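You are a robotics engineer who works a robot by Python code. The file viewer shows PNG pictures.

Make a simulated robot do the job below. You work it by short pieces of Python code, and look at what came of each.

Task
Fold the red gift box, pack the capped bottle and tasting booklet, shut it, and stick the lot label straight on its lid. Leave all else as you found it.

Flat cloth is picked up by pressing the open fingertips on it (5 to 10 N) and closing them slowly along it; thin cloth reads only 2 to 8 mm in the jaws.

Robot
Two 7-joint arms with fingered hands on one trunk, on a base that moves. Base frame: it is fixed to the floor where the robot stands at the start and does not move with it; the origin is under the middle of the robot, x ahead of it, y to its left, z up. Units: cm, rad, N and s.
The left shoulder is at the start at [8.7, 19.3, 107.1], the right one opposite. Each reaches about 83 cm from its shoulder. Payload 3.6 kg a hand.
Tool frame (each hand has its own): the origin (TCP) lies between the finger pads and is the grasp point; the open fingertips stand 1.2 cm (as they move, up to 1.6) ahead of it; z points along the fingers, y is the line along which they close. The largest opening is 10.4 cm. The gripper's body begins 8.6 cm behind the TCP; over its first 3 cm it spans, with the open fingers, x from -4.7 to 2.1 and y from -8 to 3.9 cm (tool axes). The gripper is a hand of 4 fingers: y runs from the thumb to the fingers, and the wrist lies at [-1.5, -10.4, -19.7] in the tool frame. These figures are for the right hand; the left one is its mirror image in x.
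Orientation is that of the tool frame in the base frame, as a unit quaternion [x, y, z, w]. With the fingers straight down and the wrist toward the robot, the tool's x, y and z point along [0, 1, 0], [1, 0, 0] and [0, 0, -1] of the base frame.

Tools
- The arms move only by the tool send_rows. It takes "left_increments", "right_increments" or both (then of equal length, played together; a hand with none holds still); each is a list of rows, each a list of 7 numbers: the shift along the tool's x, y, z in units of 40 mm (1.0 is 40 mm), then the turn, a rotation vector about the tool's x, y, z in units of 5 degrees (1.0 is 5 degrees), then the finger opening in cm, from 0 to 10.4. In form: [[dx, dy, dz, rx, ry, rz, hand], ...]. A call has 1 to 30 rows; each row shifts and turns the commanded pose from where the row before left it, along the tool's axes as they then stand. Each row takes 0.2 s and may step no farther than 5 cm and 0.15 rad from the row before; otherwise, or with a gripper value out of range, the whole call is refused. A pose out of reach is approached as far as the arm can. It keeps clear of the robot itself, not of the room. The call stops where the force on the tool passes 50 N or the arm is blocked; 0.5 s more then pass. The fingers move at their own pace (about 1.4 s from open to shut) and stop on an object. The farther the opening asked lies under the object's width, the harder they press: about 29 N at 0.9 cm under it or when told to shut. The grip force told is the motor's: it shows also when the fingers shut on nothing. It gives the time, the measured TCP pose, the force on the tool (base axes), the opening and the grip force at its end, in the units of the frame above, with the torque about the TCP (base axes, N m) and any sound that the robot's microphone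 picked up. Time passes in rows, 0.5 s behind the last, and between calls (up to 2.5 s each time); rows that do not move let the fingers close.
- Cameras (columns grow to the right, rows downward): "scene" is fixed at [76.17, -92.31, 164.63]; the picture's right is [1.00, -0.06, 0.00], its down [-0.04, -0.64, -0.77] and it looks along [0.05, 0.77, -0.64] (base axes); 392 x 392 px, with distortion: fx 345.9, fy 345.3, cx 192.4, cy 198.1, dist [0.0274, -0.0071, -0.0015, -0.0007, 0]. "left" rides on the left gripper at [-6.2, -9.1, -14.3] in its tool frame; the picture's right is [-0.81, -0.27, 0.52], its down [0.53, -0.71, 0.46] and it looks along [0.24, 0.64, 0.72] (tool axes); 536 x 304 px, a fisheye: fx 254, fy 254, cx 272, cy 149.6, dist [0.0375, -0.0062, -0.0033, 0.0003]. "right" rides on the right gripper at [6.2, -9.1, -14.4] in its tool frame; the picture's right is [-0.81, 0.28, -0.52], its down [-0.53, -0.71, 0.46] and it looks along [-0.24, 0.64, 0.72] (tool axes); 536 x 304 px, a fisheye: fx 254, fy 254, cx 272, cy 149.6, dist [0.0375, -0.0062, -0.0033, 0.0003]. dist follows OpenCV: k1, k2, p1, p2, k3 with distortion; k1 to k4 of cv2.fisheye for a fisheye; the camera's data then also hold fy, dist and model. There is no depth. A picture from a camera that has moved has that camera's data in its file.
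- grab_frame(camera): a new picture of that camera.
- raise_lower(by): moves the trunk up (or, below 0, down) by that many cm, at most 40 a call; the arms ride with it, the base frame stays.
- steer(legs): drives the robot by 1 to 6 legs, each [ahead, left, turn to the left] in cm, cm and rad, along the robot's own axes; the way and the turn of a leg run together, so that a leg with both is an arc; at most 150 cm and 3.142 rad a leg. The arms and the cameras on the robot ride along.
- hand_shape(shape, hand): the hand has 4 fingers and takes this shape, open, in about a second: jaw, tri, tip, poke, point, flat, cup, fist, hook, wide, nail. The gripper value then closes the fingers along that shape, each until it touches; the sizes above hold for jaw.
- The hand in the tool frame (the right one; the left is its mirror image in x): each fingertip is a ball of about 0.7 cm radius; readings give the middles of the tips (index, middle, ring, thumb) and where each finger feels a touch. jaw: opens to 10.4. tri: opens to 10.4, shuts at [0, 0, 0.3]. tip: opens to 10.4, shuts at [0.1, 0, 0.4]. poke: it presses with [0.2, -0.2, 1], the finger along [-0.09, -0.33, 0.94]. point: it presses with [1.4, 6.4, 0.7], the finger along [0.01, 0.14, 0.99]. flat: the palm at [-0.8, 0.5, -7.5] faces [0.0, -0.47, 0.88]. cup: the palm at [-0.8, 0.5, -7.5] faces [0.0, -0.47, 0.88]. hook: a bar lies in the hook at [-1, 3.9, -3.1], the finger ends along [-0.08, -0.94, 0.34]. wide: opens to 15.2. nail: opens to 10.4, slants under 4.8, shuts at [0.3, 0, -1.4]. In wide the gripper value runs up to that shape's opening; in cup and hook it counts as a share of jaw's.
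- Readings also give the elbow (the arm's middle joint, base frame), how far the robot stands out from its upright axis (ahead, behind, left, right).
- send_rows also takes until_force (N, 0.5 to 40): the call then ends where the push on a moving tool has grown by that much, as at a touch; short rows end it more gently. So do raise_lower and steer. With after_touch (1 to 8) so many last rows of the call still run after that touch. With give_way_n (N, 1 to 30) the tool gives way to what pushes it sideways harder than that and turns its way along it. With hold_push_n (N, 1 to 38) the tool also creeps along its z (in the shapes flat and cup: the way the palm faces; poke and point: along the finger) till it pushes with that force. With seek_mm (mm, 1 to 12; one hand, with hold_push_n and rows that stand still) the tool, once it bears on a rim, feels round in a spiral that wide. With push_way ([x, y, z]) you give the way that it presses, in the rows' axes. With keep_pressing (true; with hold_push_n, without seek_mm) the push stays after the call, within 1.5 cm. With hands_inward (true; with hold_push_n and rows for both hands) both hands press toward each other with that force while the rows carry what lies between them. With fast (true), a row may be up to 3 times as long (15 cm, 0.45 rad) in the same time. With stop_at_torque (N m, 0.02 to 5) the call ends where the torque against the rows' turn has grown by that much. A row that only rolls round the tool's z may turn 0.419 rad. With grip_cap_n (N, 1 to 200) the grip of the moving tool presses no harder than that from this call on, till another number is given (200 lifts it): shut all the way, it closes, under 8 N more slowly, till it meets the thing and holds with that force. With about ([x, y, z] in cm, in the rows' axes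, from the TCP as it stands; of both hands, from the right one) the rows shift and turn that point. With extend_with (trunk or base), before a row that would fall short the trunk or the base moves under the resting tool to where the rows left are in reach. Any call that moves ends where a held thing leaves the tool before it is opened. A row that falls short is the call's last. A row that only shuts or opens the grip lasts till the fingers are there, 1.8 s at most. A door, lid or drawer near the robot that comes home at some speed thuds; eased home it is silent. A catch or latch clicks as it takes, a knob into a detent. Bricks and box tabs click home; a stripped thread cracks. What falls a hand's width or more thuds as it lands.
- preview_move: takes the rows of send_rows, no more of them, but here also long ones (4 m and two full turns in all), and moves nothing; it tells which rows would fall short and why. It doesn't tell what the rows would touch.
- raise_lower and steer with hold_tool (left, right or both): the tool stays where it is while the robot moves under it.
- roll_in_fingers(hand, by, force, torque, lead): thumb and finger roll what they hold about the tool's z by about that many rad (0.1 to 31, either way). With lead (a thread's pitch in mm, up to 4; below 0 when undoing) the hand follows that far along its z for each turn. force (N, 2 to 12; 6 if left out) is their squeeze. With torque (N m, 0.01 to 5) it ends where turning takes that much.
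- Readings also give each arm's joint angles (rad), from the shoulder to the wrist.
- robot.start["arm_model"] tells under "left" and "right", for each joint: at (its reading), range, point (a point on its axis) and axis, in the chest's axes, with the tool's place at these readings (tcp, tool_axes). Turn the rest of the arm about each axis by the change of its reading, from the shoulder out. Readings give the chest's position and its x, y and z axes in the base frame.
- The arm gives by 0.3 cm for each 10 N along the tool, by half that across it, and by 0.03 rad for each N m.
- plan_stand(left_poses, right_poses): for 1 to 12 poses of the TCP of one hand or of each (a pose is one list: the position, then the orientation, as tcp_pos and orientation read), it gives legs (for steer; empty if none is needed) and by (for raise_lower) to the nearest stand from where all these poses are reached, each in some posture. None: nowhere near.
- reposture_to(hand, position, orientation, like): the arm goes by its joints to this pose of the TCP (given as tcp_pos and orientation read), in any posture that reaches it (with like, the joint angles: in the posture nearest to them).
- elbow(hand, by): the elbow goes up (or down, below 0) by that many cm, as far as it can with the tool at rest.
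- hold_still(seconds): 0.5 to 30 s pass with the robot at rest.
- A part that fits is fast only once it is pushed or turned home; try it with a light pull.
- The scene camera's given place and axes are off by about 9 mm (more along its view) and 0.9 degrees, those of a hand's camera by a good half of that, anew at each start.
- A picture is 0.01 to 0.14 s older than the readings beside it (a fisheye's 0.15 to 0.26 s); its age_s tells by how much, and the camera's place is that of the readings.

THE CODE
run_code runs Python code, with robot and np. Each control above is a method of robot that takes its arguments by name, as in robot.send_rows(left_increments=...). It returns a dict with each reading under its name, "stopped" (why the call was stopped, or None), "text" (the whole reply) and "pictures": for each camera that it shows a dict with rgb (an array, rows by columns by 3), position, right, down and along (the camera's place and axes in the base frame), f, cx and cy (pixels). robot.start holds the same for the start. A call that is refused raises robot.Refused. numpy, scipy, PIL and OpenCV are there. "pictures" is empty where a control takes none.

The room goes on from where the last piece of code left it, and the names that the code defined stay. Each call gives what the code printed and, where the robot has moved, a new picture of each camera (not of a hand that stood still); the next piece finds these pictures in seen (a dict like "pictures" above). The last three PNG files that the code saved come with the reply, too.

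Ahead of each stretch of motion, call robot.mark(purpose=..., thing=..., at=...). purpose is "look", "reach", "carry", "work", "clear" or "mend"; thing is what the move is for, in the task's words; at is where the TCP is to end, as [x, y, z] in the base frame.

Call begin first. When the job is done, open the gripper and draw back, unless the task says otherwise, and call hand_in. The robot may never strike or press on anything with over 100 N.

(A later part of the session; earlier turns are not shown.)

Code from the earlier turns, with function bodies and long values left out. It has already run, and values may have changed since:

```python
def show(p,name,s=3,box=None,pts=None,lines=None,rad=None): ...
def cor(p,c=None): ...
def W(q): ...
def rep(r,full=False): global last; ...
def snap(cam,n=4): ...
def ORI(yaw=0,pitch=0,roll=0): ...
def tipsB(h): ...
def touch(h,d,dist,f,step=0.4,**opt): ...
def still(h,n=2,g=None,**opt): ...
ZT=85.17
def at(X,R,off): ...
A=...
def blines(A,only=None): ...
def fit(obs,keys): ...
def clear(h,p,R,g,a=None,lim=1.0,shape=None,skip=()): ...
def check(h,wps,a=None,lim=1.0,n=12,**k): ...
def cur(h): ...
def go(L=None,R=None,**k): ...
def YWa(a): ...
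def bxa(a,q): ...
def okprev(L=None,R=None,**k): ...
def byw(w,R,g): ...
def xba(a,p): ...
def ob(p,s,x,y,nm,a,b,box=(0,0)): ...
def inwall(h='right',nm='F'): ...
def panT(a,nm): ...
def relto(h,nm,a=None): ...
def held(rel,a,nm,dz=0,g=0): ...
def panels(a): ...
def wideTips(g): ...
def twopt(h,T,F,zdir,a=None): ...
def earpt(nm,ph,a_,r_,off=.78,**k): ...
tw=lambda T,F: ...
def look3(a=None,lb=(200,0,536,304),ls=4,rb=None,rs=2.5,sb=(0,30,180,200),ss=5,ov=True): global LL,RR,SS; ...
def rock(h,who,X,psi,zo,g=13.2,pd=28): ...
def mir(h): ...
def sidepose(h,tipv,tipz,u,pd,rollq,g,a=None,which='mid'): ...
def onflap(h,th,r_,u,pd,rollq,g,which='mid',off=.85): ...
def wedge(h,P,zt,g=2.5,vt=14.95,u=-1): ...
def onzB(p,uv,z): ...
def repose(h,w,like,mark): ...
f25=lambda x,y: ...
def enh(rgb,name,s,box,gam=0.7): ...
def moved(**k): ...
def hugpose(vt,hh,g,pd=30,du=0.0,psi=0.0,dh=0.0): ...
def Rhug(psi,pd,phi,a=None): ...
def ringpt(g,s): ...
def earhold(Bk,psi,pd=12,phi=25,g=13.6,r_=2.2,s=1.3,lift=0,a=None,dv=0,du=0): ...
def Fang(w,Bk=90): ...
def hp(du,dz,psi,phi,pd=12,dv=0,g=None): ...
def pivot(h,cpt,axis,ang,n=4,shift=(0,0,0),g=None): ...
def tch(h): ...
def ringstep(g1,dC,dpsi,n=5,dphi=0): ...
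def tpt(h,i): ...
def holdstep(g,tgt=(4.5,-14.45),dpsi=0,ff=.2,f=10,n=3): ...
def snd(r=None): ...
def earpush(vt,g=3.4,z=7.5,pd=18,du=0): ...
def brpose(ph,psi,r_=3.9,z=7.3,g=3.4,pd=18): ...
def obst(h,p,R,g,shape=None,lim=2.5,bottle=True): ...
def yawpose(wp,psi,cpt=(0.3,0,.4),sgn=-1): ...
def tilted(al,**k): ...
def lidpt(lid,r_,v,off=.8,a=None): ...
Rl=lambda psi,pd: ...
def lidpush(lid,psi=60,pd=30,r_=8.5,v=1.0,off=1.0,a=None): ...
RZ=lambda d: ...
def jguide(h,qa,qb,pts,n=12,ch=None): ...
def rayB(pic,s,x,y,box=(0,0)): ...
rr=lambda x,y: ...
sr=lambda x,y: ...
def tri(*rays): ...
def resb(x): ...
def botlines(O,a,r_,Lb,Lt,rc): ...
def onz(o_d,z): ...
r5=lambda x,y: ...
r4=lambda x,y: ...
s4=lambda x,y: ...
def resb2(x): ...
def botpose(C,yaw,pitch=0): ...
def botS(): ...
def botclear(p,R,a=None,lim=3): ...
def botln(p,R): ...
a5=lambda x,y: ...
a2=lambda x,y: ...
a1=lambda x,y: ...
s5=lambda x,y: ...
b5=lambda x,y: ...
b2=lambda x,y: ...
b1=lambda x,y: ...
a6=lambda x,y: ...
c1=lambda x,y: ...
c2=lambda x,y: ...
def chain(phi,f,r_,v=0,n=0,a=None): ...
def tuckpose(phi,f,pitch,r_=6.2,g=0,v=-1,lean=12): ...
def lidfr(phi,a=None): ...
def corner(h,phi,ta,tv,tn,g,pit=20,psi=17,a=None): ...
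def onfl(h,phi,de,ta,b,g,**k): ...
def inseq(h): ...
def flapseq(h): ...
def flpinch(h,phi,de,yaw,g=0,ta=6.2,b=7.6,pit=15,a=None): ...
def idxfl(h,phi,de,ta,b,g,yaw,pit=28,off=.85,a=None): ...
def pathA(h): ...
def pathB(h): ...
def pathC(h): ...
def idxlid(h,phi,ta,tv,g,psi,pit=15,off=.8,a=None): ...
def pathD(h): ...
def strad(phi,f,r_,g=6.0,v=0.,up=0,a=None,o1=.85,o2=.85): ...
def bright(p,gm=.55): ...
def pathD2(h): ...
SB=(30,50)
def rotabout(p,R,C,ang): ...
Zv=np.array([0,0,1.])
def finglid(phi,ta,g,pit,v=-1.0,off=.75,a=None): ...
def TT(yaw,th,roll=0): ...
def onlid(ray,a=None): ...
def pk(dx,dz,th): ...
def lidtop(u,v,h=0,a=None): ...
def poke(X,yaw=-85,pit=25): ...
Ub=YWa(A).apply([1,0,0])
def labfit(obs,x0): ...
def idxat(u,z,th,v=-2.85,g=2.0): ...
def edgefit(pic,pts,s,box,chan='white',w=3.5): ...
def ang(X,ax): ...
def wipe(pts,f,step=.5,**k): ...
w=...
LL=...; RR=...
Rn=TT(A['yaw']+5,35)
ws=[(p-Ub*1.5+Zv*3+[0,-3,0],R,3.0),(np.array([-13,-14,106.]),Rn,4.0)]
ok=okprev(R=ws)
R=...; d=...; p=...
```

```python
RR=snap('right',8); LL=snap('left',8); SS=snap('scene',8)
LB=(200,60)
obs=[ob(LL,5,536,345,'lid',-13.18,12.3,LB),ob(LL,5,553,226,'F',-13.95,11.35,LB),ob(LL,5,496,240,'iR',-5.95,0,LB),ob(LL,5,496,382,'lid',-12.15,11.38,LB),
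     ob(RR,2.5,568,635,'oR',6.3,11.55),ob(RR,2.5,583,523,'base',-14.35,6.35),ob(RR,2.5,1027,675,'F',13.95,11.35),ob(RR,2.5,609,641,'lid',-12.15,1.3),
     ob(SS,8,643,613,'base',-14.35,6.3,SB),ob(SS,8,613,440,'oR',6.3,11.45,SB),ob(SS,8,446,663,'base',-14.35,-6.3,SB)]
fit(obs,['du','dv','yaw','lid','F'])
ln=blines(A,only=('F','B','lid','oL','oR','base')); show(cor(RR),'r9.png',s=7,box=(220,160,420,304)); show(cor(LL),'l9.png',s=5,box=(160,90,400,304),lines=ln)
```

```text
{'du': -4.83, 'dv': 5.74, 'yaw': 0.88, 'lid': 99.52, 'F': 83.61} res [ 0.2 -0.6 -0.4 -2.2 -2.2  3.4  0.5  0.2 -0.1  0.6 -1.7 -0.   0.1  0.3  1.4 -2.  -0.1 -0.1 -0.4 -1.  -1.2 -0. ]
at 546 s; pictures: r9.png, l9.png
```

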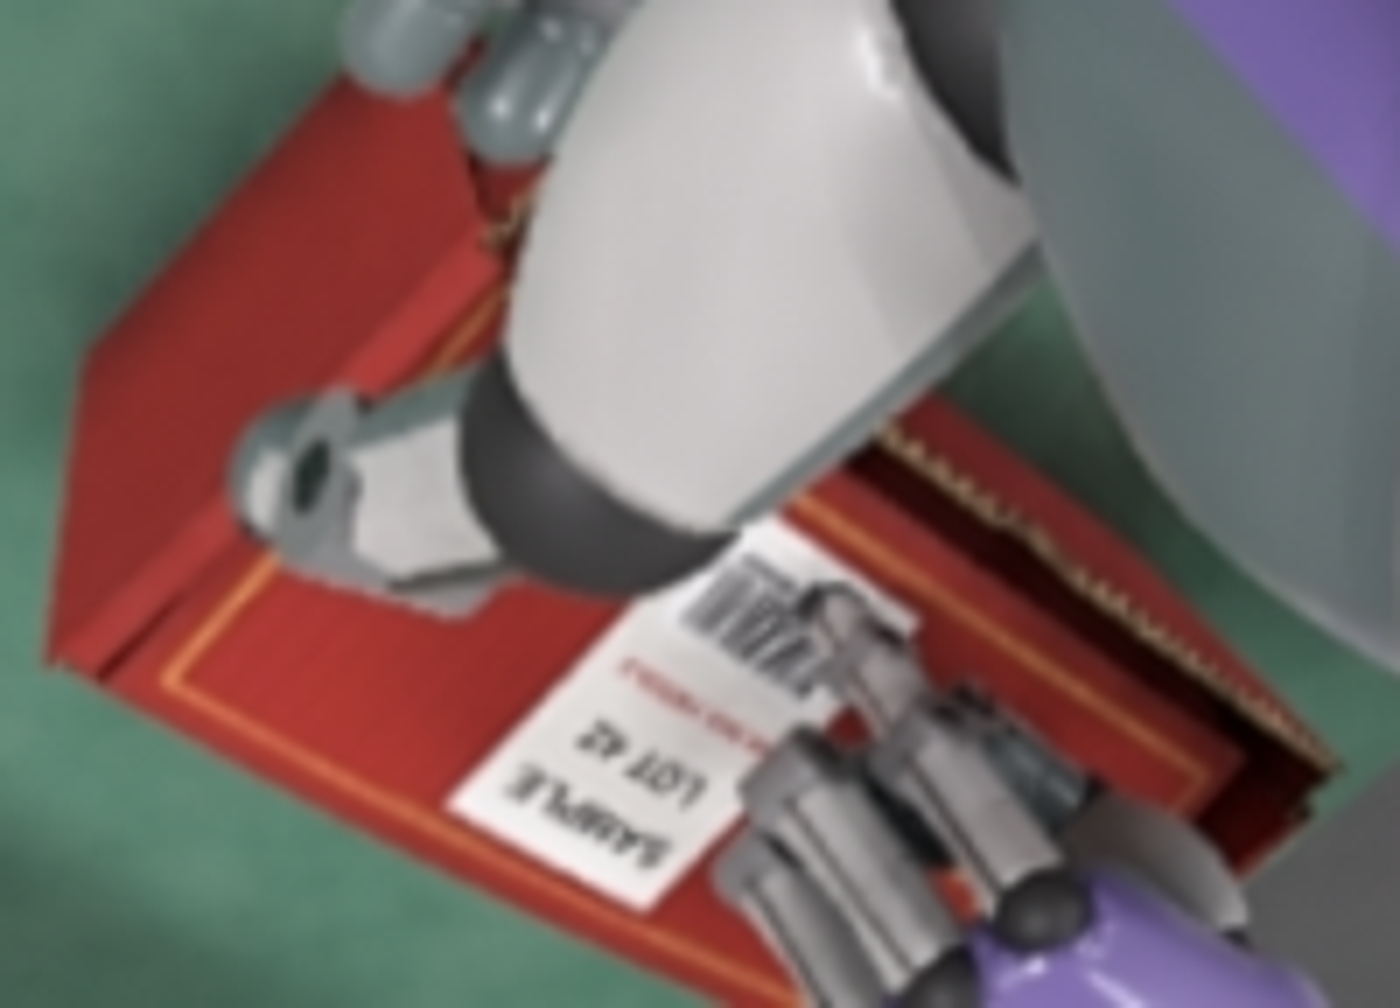

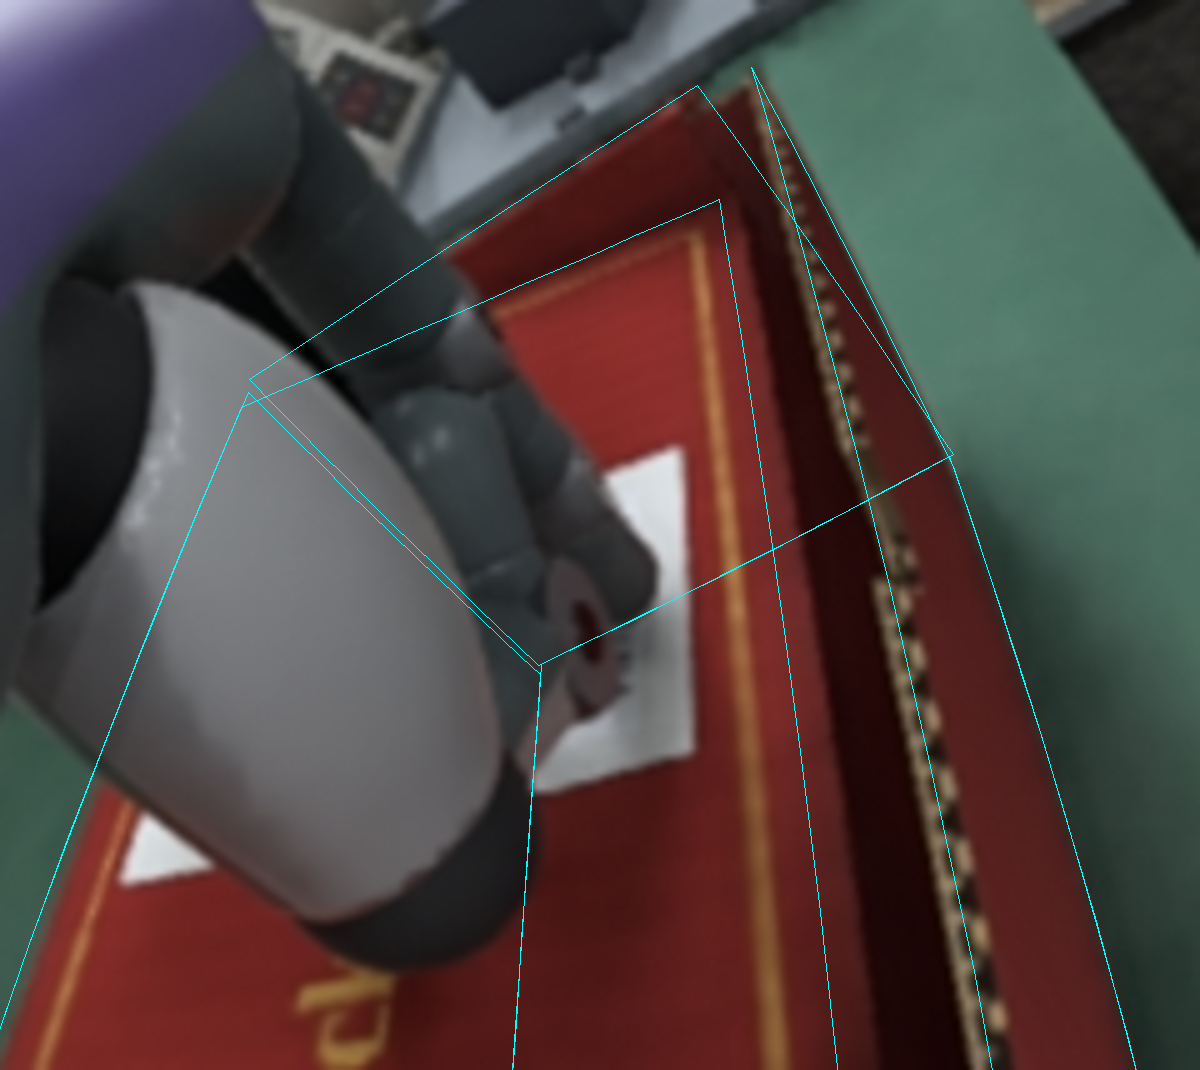

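```python
p,R=cur('left'); robot.mark(purpose='work',thing='lot label',at=[round(float(x),1) for x in W(p-Zv*.8)])
r=touch('left',[0,0,-1],1.1,5,step=.14); tch('left')
r=still('left',2); tch('left')
LL=snap('left'); show(cor(LL),'l9.png',s=5,box=(160,90,400,304))
```

```text
t 547.5 stopped: stopped in row 5 (left hand): the force on the tool changed by as much as was asked; the commanded pose now lies on the row's line, as far along as the tool got
left B [-8.13  3.55 95.84] z [ 0.04 -0.42 -0.91] y [ 0.09 -0.9   0.42] F [-0.28  0.57  1.2 ] w 0.0 g 0.0 q [1.574, 0.585, -0.672, 1.831, 1.691, -1.213, -0.496]
right B [-12.91 -14.05 105.98] z [ 0.81  0.1  -0.57] y [-0.57 -0.07 -0.82] F [ 0.23 -0.22 -0.3 ] w 4.04 g 0.0 q [2.517, 0.962, -1.274, 2.196, -1.344, 1.785, 1.15]
  | left_touch: [[0.25, 0.17, 1.03], -, -, -]
  | left joints allow a turn about the tool's z of: [2.618, -3.142]
  | stops so far: 1, the hardest at 55 N
  | stopped in row 5 (left hand): the force on the tool changed by as much as was asked; the commanded pose now lies on the row's line, as far along as the tool got
left touch [-3.04 -2.7   9.81]
[[-3.52, -2.34, 10.44], [-2.64, 0.33, 14.79], [-1.12, 1.06, 15.49], [-4.09, -0.2, 14.29]]
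t 548.0 stopped: None
left B [-8.14  3.54 95.81] z [ 0.04 -0.42 -0.91] y [ 0.09 -0.9   0.42] F [-0.02 -0.98  2.3 ] w 0.0 g 0.0 q [1.573, 0.585, -0.672, 1.831, 1.689, -1.213, -0.496]
right B [-12.9  -14.05 105.99] z [ 0.81  0.1  -0.57] y [-0.57 -0.07 -0.82] F [ 0.19 -0.53 -0.1 ] w 4.04 g 0.0 q [2.517, 0.962, -1.274, 2.196, -1.344, 1.785, 1.15]
  | left_mean force: [-0.32, -0.32, 2.38]
  | left_touch: [[0.11, 0.14, 0.83], -, -, -]
  | right_mean force: [-0.32, -0.05, 0.11]
  | left joints allow a turn about the tool's z of: [2.618, -3.142]
  | stops so far: 1, the hardest at 55 N
left touch [-3.19 -2.61  9.94]
[[-3.52, -2.35, 10.41], [-2.65, 0.32, 14.76], [-1.12, 1.05, 15.46], [-4.1, -0.21, 14.26]]
at 548 s; pictures: scene, l9.png
```

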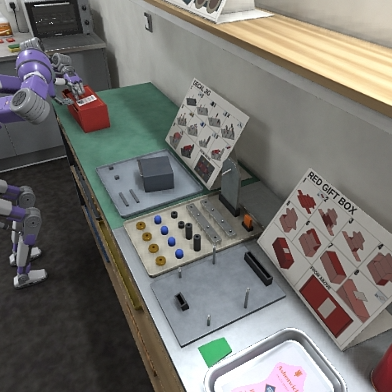

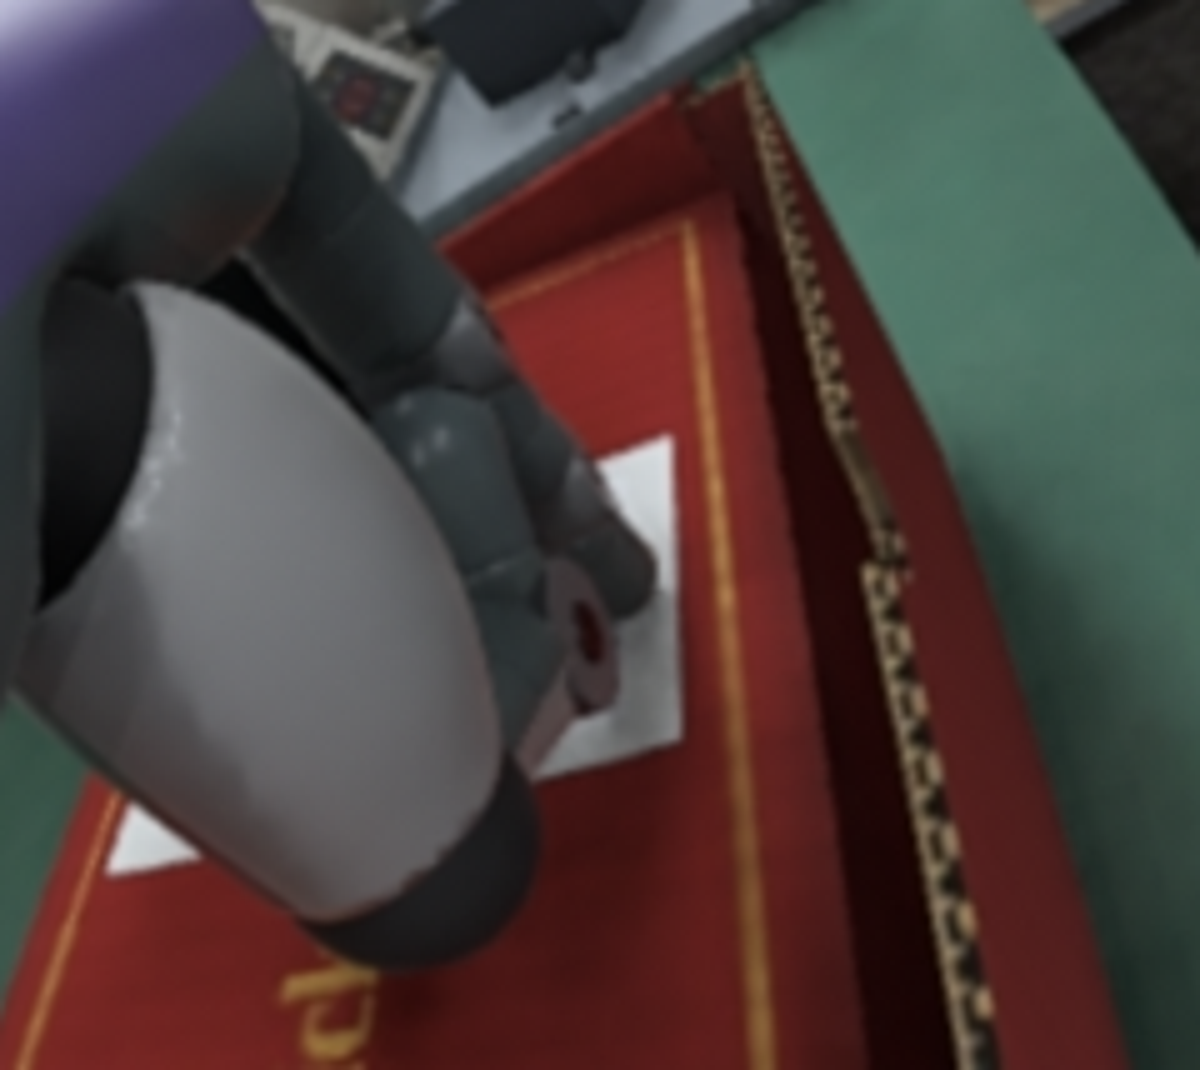

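```python
A.update(du=-4.75,dv=5.45,yaw=1.0,lid=100.3)
LB=(160,90); Cn={k:xba(A,onlid(rayB(LL,5,*xy,LB))) for k,xy in dict(NR=(672,434),NL=(682,738),FL=(107,877),g1=(688,222),g2=(760,1040)).items()}
print({k:v.round(2).tolist() for k,v in Cn.items()}); tch('left')
vc=(Cn['NR'][1]+Cn['NL'][1])/2; un=(Cn['NR'][0]+Cn['NL'][0])/2; uf=Cn['FL'][0]; print(vc,un,uf)
path=[(un+.7,vc-2.2),(uf-.7,vc-2.2),(uf-.7,vc+2.2),(un+.7,vc+2.2),(un+.7,vc),(1.0,vc)]
if abs(vc+2.1)<.6 and abs(un+4.3)<.6:
    robot.mark(purpose='work',thing='lot label',at=[round(float(x),1) for x in W(poke(lidtop(*path[-1]))[0])])
    r=wipe(path,5,step=1.15,tail=0); tch('left')
    look3(A,lb=(160,90,400,304),ls=5,ov=False,sb=(30,50,130,150),ss=8)
```

```text
{'NR': [-4.39, -5.26, 9.65], 'NL': [-4.32, 0.74, 9.67], 'FL': [4.44, 0.66, 11.18], 'g1': [-5.01, -12.0, 9.55], 'g2': [-4.97, 4.8, 9.55]}
left touch [-3.27 -2.31  9.94]
[[-3.61, -2.05, 10.41], [-2.72, 0.62, 14.76], [-1.2, 1.35, 15.46], [-4.18, 0.09, 14.26]]
-2.264010282749217 -4.3554645817055775 4.441830963150056
t 554.3 stopped: None
left B [-3.66  3.48 96.58] z [ 0.04 -0.42 -0.91] y [ 0.09 -0.9   0.42] F [-2.69  0.16  4.9 ] w 0.0 g 0.0 q [1.641, 0.483, -0.653, 1.606, 1.695, -1.286, -0.613]
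right B [-12.92 -14.04 106.  ] z [ 0.81  0.1  -0.57] y [-0.57 -0.07 -0.82] F [-0.33  0.48  0.2 ] w 4.04 g 0.1 q [2.517, 0.962, -1.274, 2.196, -1.344, 1.785, 1.15]
  | left_touch: [[0.27, 0.37, 0.86], -, -, -]
  | left joints allow a turn about the tool's z of: [2.269, -3.491]
  | stops so far: 1, the hardest at 55 N
left touch [ 1.39 -2.66 10.79]
[[0.91, -2.3, 11.14], [1.74, 0.5, 15.52], [3.27, 1.23, 16.22], [0.29, -0.02, 15.01]]
at 554 s; pictures: scene, left, r9.png, l9.png, s9.png
```

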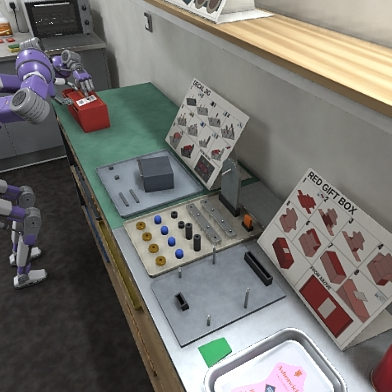

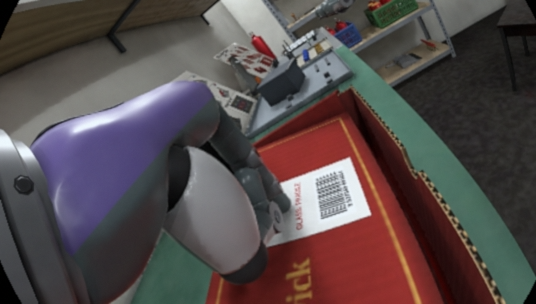

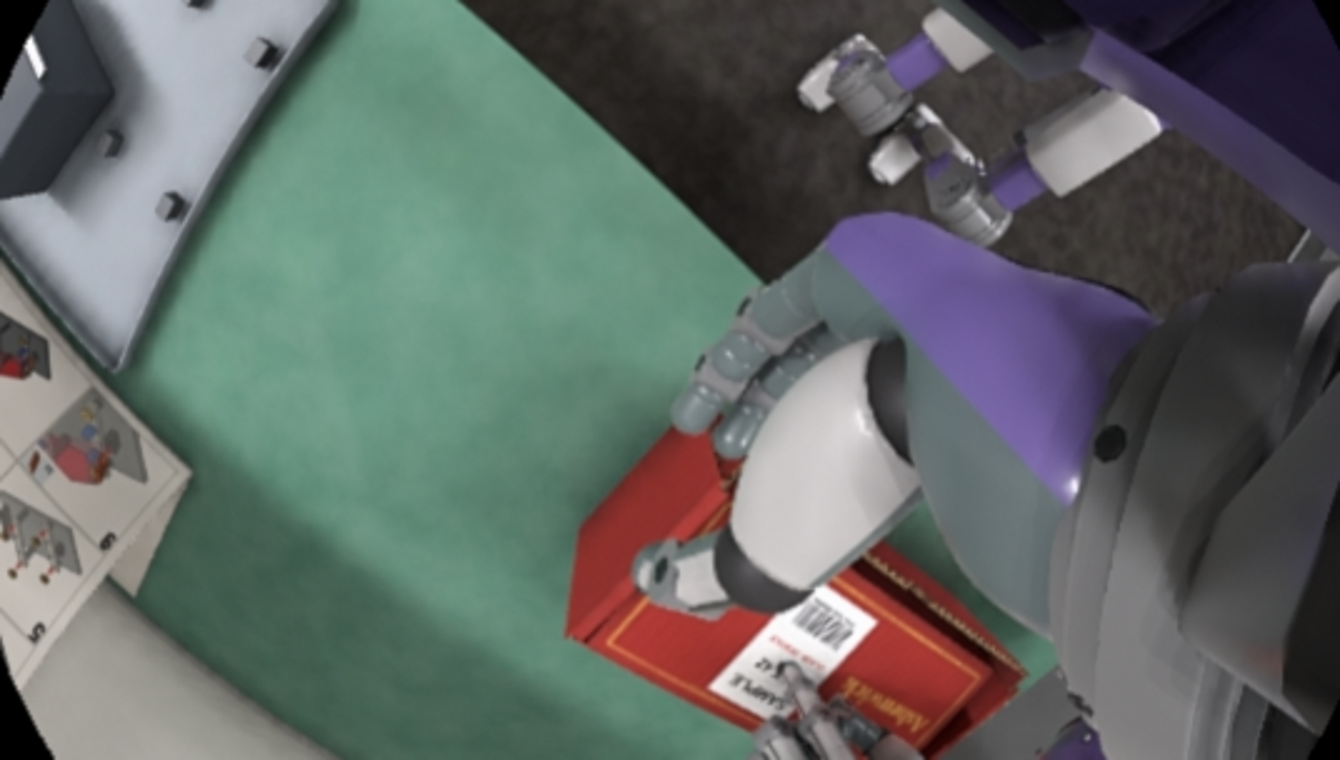

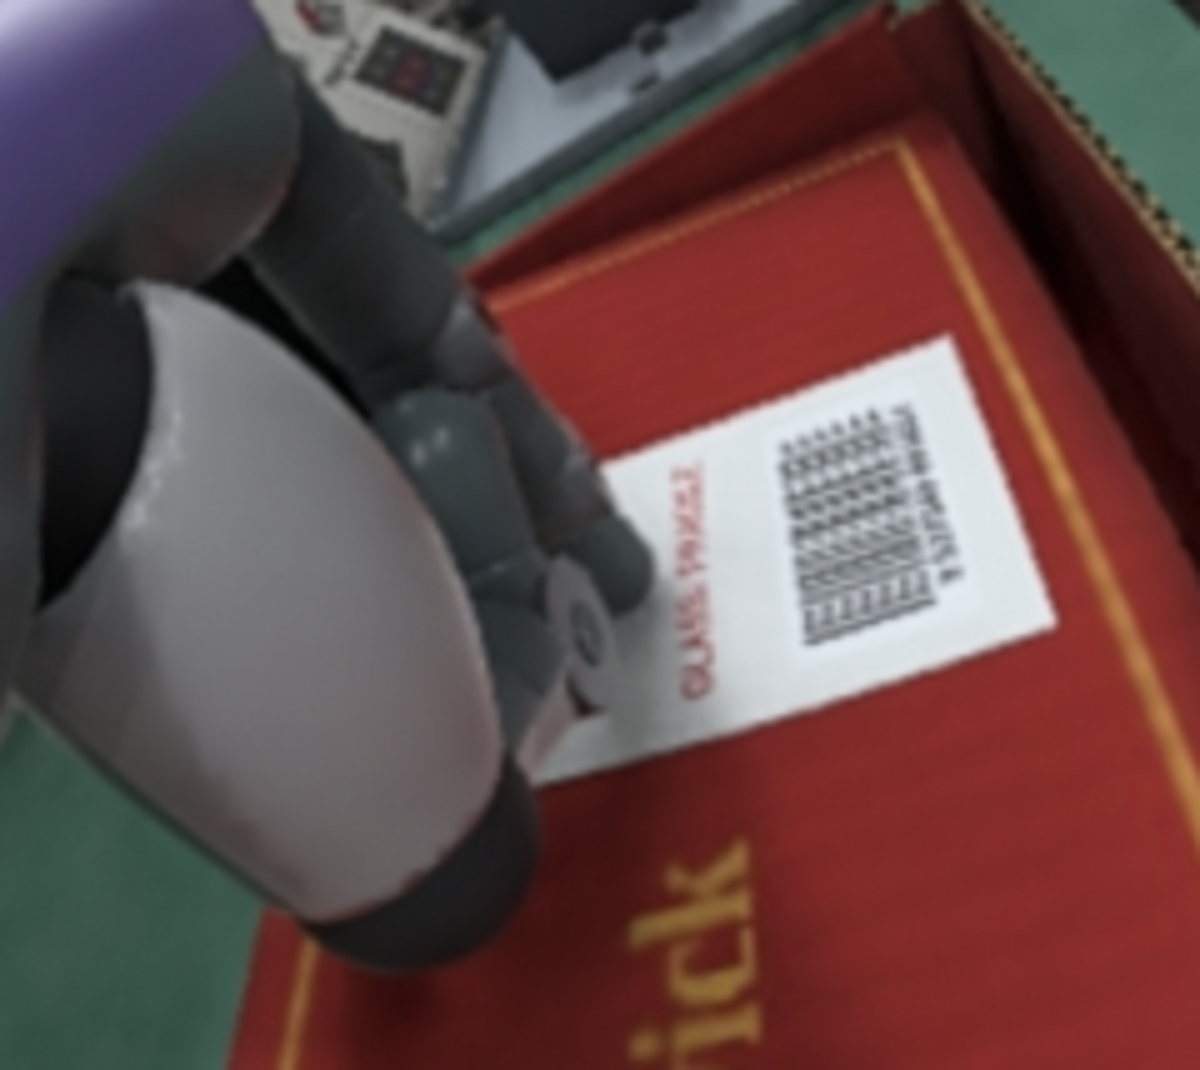

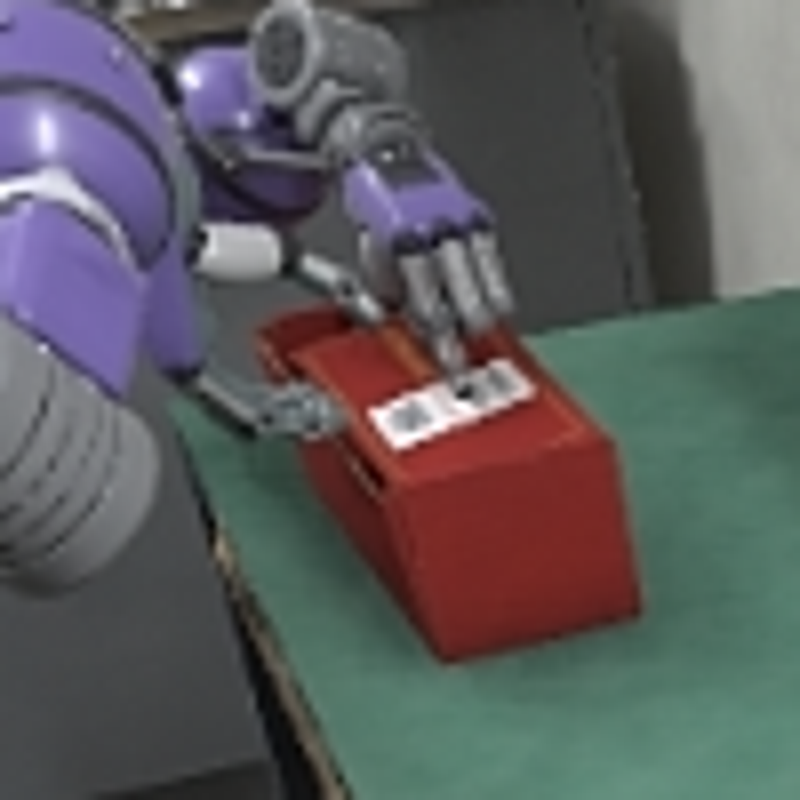

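```python
RING=np.array([-2.77,.75,.05])
def backstop(u,v=-3.0,z=10.1,yaw=98,th=55): Rr=TT(A['yaw']+yaw,th); return (at(bxa(A,[u,v,z]),Rr,RING),Rr,0)
def pokec(X,yaw=-85,pit=25): Rr=ORI(A['yaw']+yaw,pit); return (at(bxa(A,X),Rr,[-.2,-.02,.35]),Rr,0)
p,R=cur('left'); print(R.inv().apply(tipsB('left')[0]-p))
Aa=dict(A,tuck=80)
wsR=[(np.array([-4,-11,106.]),TT(40,45),2.0),backstop(8.6,-4.5,15,yaw=85),backstop(8.0)]
for w in wsR+[backstop(7.2)]: print(w[0].round(1),clear('right',*w[:3],Aa,1.5,'wide'))
check('right',wsR,Aa,lim=1.5,n=10,shape='wide')
wsL=[pokec([0.3,-2,13.2]),pokec([-4.5,-.5,13.8]),pokec([-6.55,0,12.6])]
print(okprev(L=wsL+[pokec([-6.5,0,8.6]),pokec([-6.3,0,12])],R=wsR+[backstop(7.2)]))
for nm,xy in dict(c1=(945,120),c2=(1080,340),c3=(1195,540)).items(): print(nm,xba(A,onlid(rayB(LL,5,*xy,LB))).round(2))
```

```text
[-0.17  0.16  0.37]
[ -4. -11. 106.] {}
[  6.7   1.5 100.6] {}
[ 5.9  3.6 95.7] {'B:ringtip': 1.0, 'B:ring': 1.2, 'lid:ringtip': 1.1, 'lid:ring': 1.2}
[ 5.1  3.6 95.7] {'B:ringtip': 0.2, 'B:ring': 0.4, 'lid:ringtip': 0.3, 'lid:ring': 0.4}
0 [-12.92 -14.04 106.  ] err 0.0 mar 0.23 {}
1 [-10.4  -13.67 106.  ] err 0.0 mar 0.23 {}
2 [ -7.94 -12.87 106.  ] err 0.0 mar 0.23 {}
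3 [ -5.55 -11.8  106.  ] err 0.0 mar 0.22 {}
4 [ -3.2  -10.53 105.97] err 0.0 mar 0.22 {}
5 [ -0.46  -8.39 105.53] err 0.0 mar 0.22 {}
6 [  2.39  -5.58 104.63] err 0.0 mar 0.23 {}
7 [  4.85  -2.57 103.35] err 0.0 mar 0.23 {}
8 [  6.42   0.15 101.76] err 0.0 mar 0.22 {}
9 [ 6.68  2.14 99.69] err 0.0 mar 0.23 {}
10 [ 5.95  3.6  95.74] err 0.0 mar 0.31 {'B:ringtip': 1.0, 'B:ring': 1.2, 'lid:ringtip': 1.1, 'lid:ring': 1.2}
(True, 15, 'every row is in reach')
c1 [ -5.83 -12.     9.41]
c2 [-5.86 -3.94  9.4 ]
c3 [-5.91  0.33  9.39]
at 554 s; pictures: scene
```

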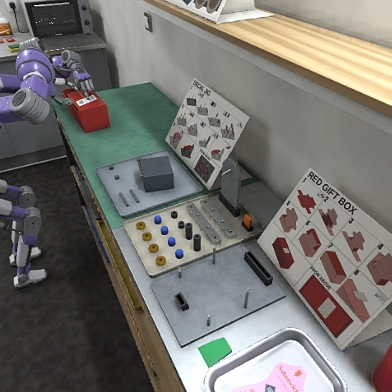

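```python
wsR=[(np.array([-4,-11,106.]),TT(40,45),2.0),backstop(8.6,-4.5,15,yaw=85),backstop(7.75)]
ok=okprev(L=wsL,R=wsR,v=3); print(ok)
if ok[0]:
    r=go(L=wsL,R=wsR,v=3,mark=('mend','lid of the red gift box','L')); tch('left'); tch('right')
    look3(A,lb=(160,90,400,304),ls=5,ov=False,sb=(30,50,130,150),ss=8)
```

```text
(True, 15, 'every row is in reach')
t 557.8 stopped: None
left B [-11.01   5.56  97.76] z [ 0.04 -0.42 -0.91] y [ 0.09 -0.9   0.42] F [ 0.05 -0.36 -0.2 ] w 0.0 g 0.1 q [1.545, 0.637, -0.576, 1.95, 1.714, -1.269, -0.415]
right B [ 5.82  3.52 95.68] z [-0.09  0.56 -0.82] y [ 0.12 -0.81 -0.57] F [0.35 0.28 0.6 ] w 0.01 g 10.5 q [2.356, 0.077, -1.553, 0.75, -1.497, 1.751, -1.056]
  | left joints allow a turn about the tool's z of: [2.793, -3.84]
  | right joints allow a turn about the tool's z of: [0.175, -1.92]
  | stops so far: 1, the hardest at 55 N
[[-6.56, 0.03, 12.35], [-5.58, 2.7, 16.71], [-4.06, 3.43, 17.41], [-7.03, 2.17, 16.2]]
[[11.14, -2.14, 9.96], [9.5, -2.26, 10.11], [7.89, -2.81, 10.23], [10.48, -1.71, 10.54]]
at 558 s; pictures: scene, right, left, r9.png, l9.png, s9.png
```

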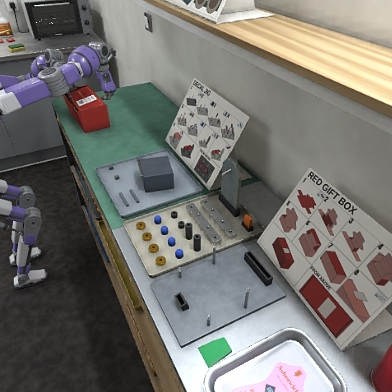

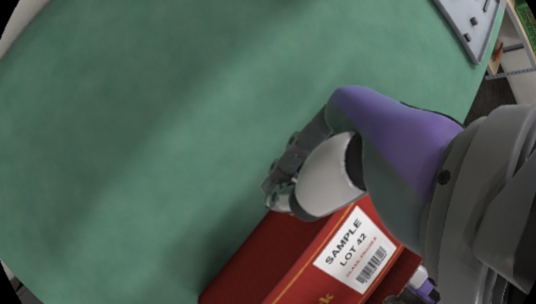

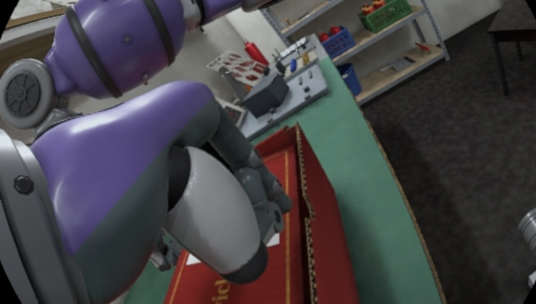

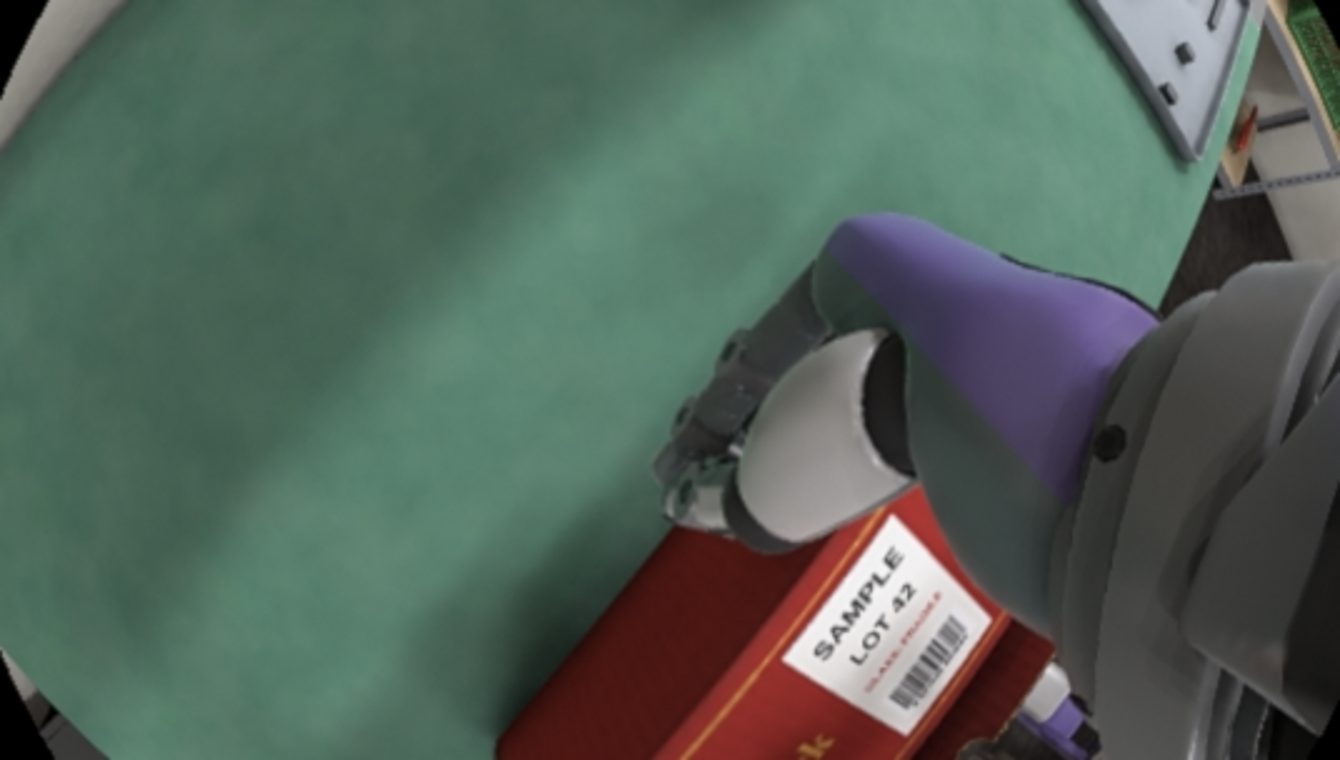

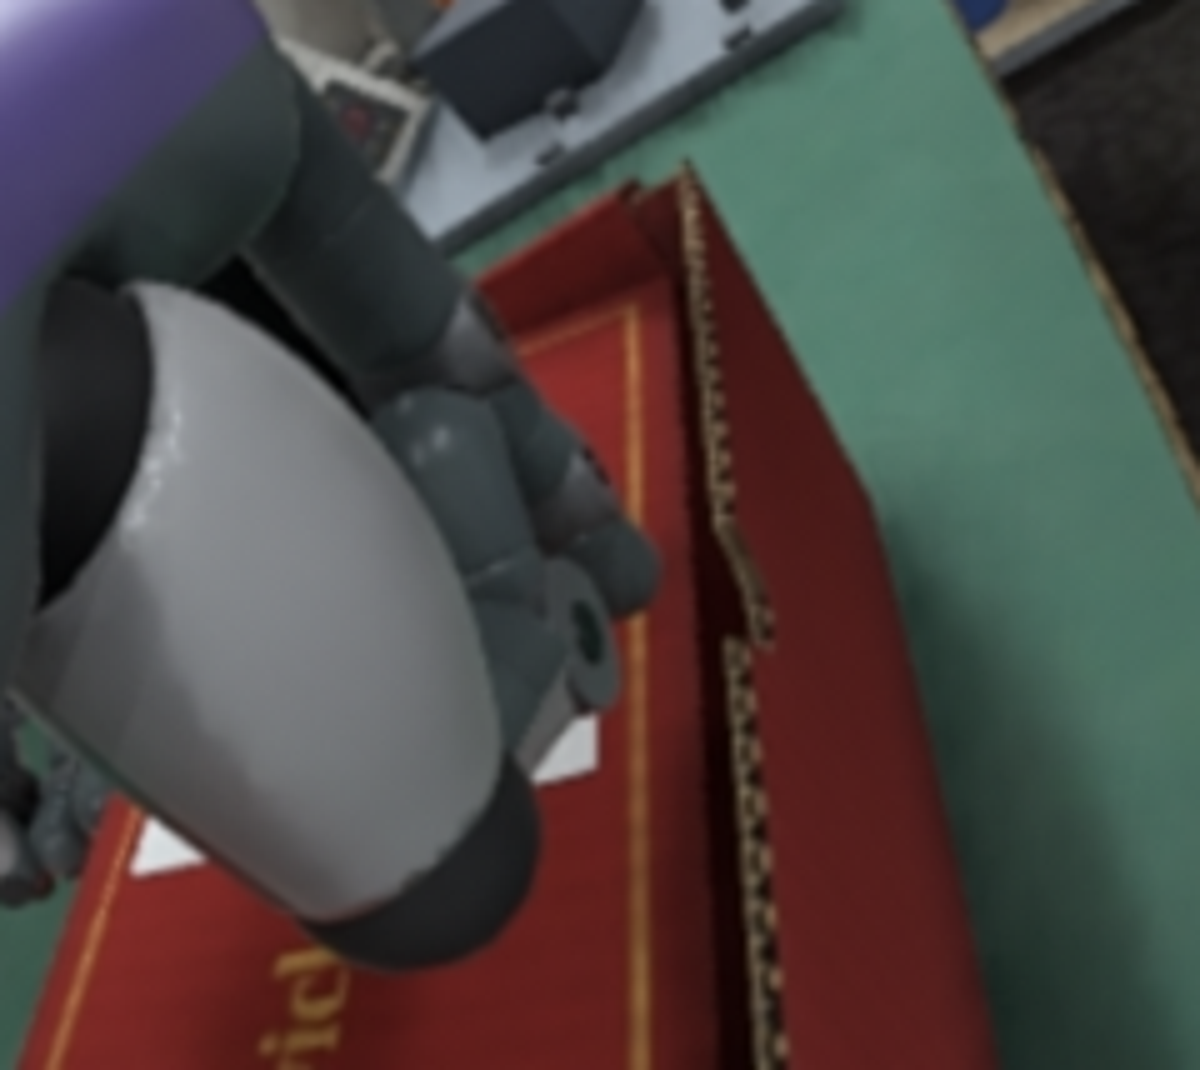

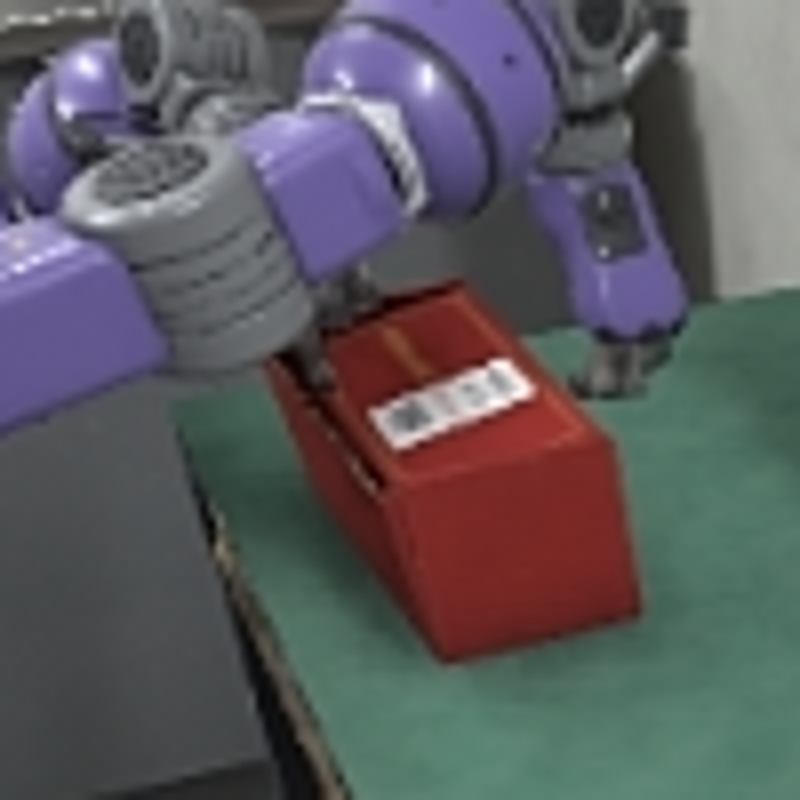

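```python
for xy in((690,520),(703,700),(722,1050)): print('crest',xba(A,onlid(rayB(LL,5,*xy,LB))).round(2))
for xy in((718,520),(737,645),(760,900)): print('wall top',xba(A,onz(rayB(LL,5,*xy,LB),ZT+11.28)).round(2))
w=pokec([-6.5,0,8.6]); p,R=cur('left'); c=xba(A,tipsB('left')[0]); d=YWa(A).apply(np.array([-6.5,0,8.6])-c)
robot.mark(purpose='mend',thing='lid of the red gift box',at=[round(float(x),1) for x in W(p+d)])
r=touch('left',d,np.linalg.norm(d),9,step=.35); tch('left'); tch('right')
look3(A,lb=(160,90,400,304),ls=5,ov=False,sb=(30,50,130,150),ss=8)
```

```text
crest [-5.94 -4.28  9.39]
crest [-5.96 -0.12  9.38]
crest [-5.96  5.53  9.38]
wall top [-7.48 -1.37 11.28]
wall top [-7.59  1.18 11.28]
wall top [-7.59  5.01 11.28]
t 560.5 stopped: stopped in row 11 (left hand): the force on the tool changed by as much as was asked; the commanded pose now lies on the row's line, as far along as the tool got
left B [-10.97   5.47  95.16] z [ 0.04 -0.43 -0.9 ] y [ 0.09 -0.9   0.43] F [-2.05 -0.36  2.9 ] w 0.0 g 0.1 q [1.475, 0.642, -0.583, 1.958, 1.689, -1.234, -0.468]
right B [ 5.82  3.59 95.61] z [-0.09  0.57 -0.82] y [ 0.12 -0.81 -0.57] F [-0.1   0.49  0.9 ] w 0.01 g 9.7 q [2.356, 0.077, -1.553, 0.75, -1.497, 1.751, -1.051]
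  | left_touch: [[0.33, 0.27, 0.92], -, -, -]
  | left joints allow a turn about the tool's z of: [2.793, -2.967]
  | stops so far: 1, the hardest at 55 N
  | stopped in row 11 (left hand): the force on the tool changed by as much as was asked; the commanded pose now lies on the row's line, as far along as the tool got
left touch [-5.83 -0.47  9.27]
[[-6.44, -0.1, 9.73], [-5.54, 2.63, 14.09], [-4.01, 3.37, 14.79], [-6.99, 2.11, 13.59]]
[[11.14, -2.07, 9.89], [9.5, -2.19, 10.03], [7.89, -2.74, 10.16], [10.47, -1.65, 10.48]]
at 560 s; pictures: scene, left, r9.png, l9.png, s9.png
```

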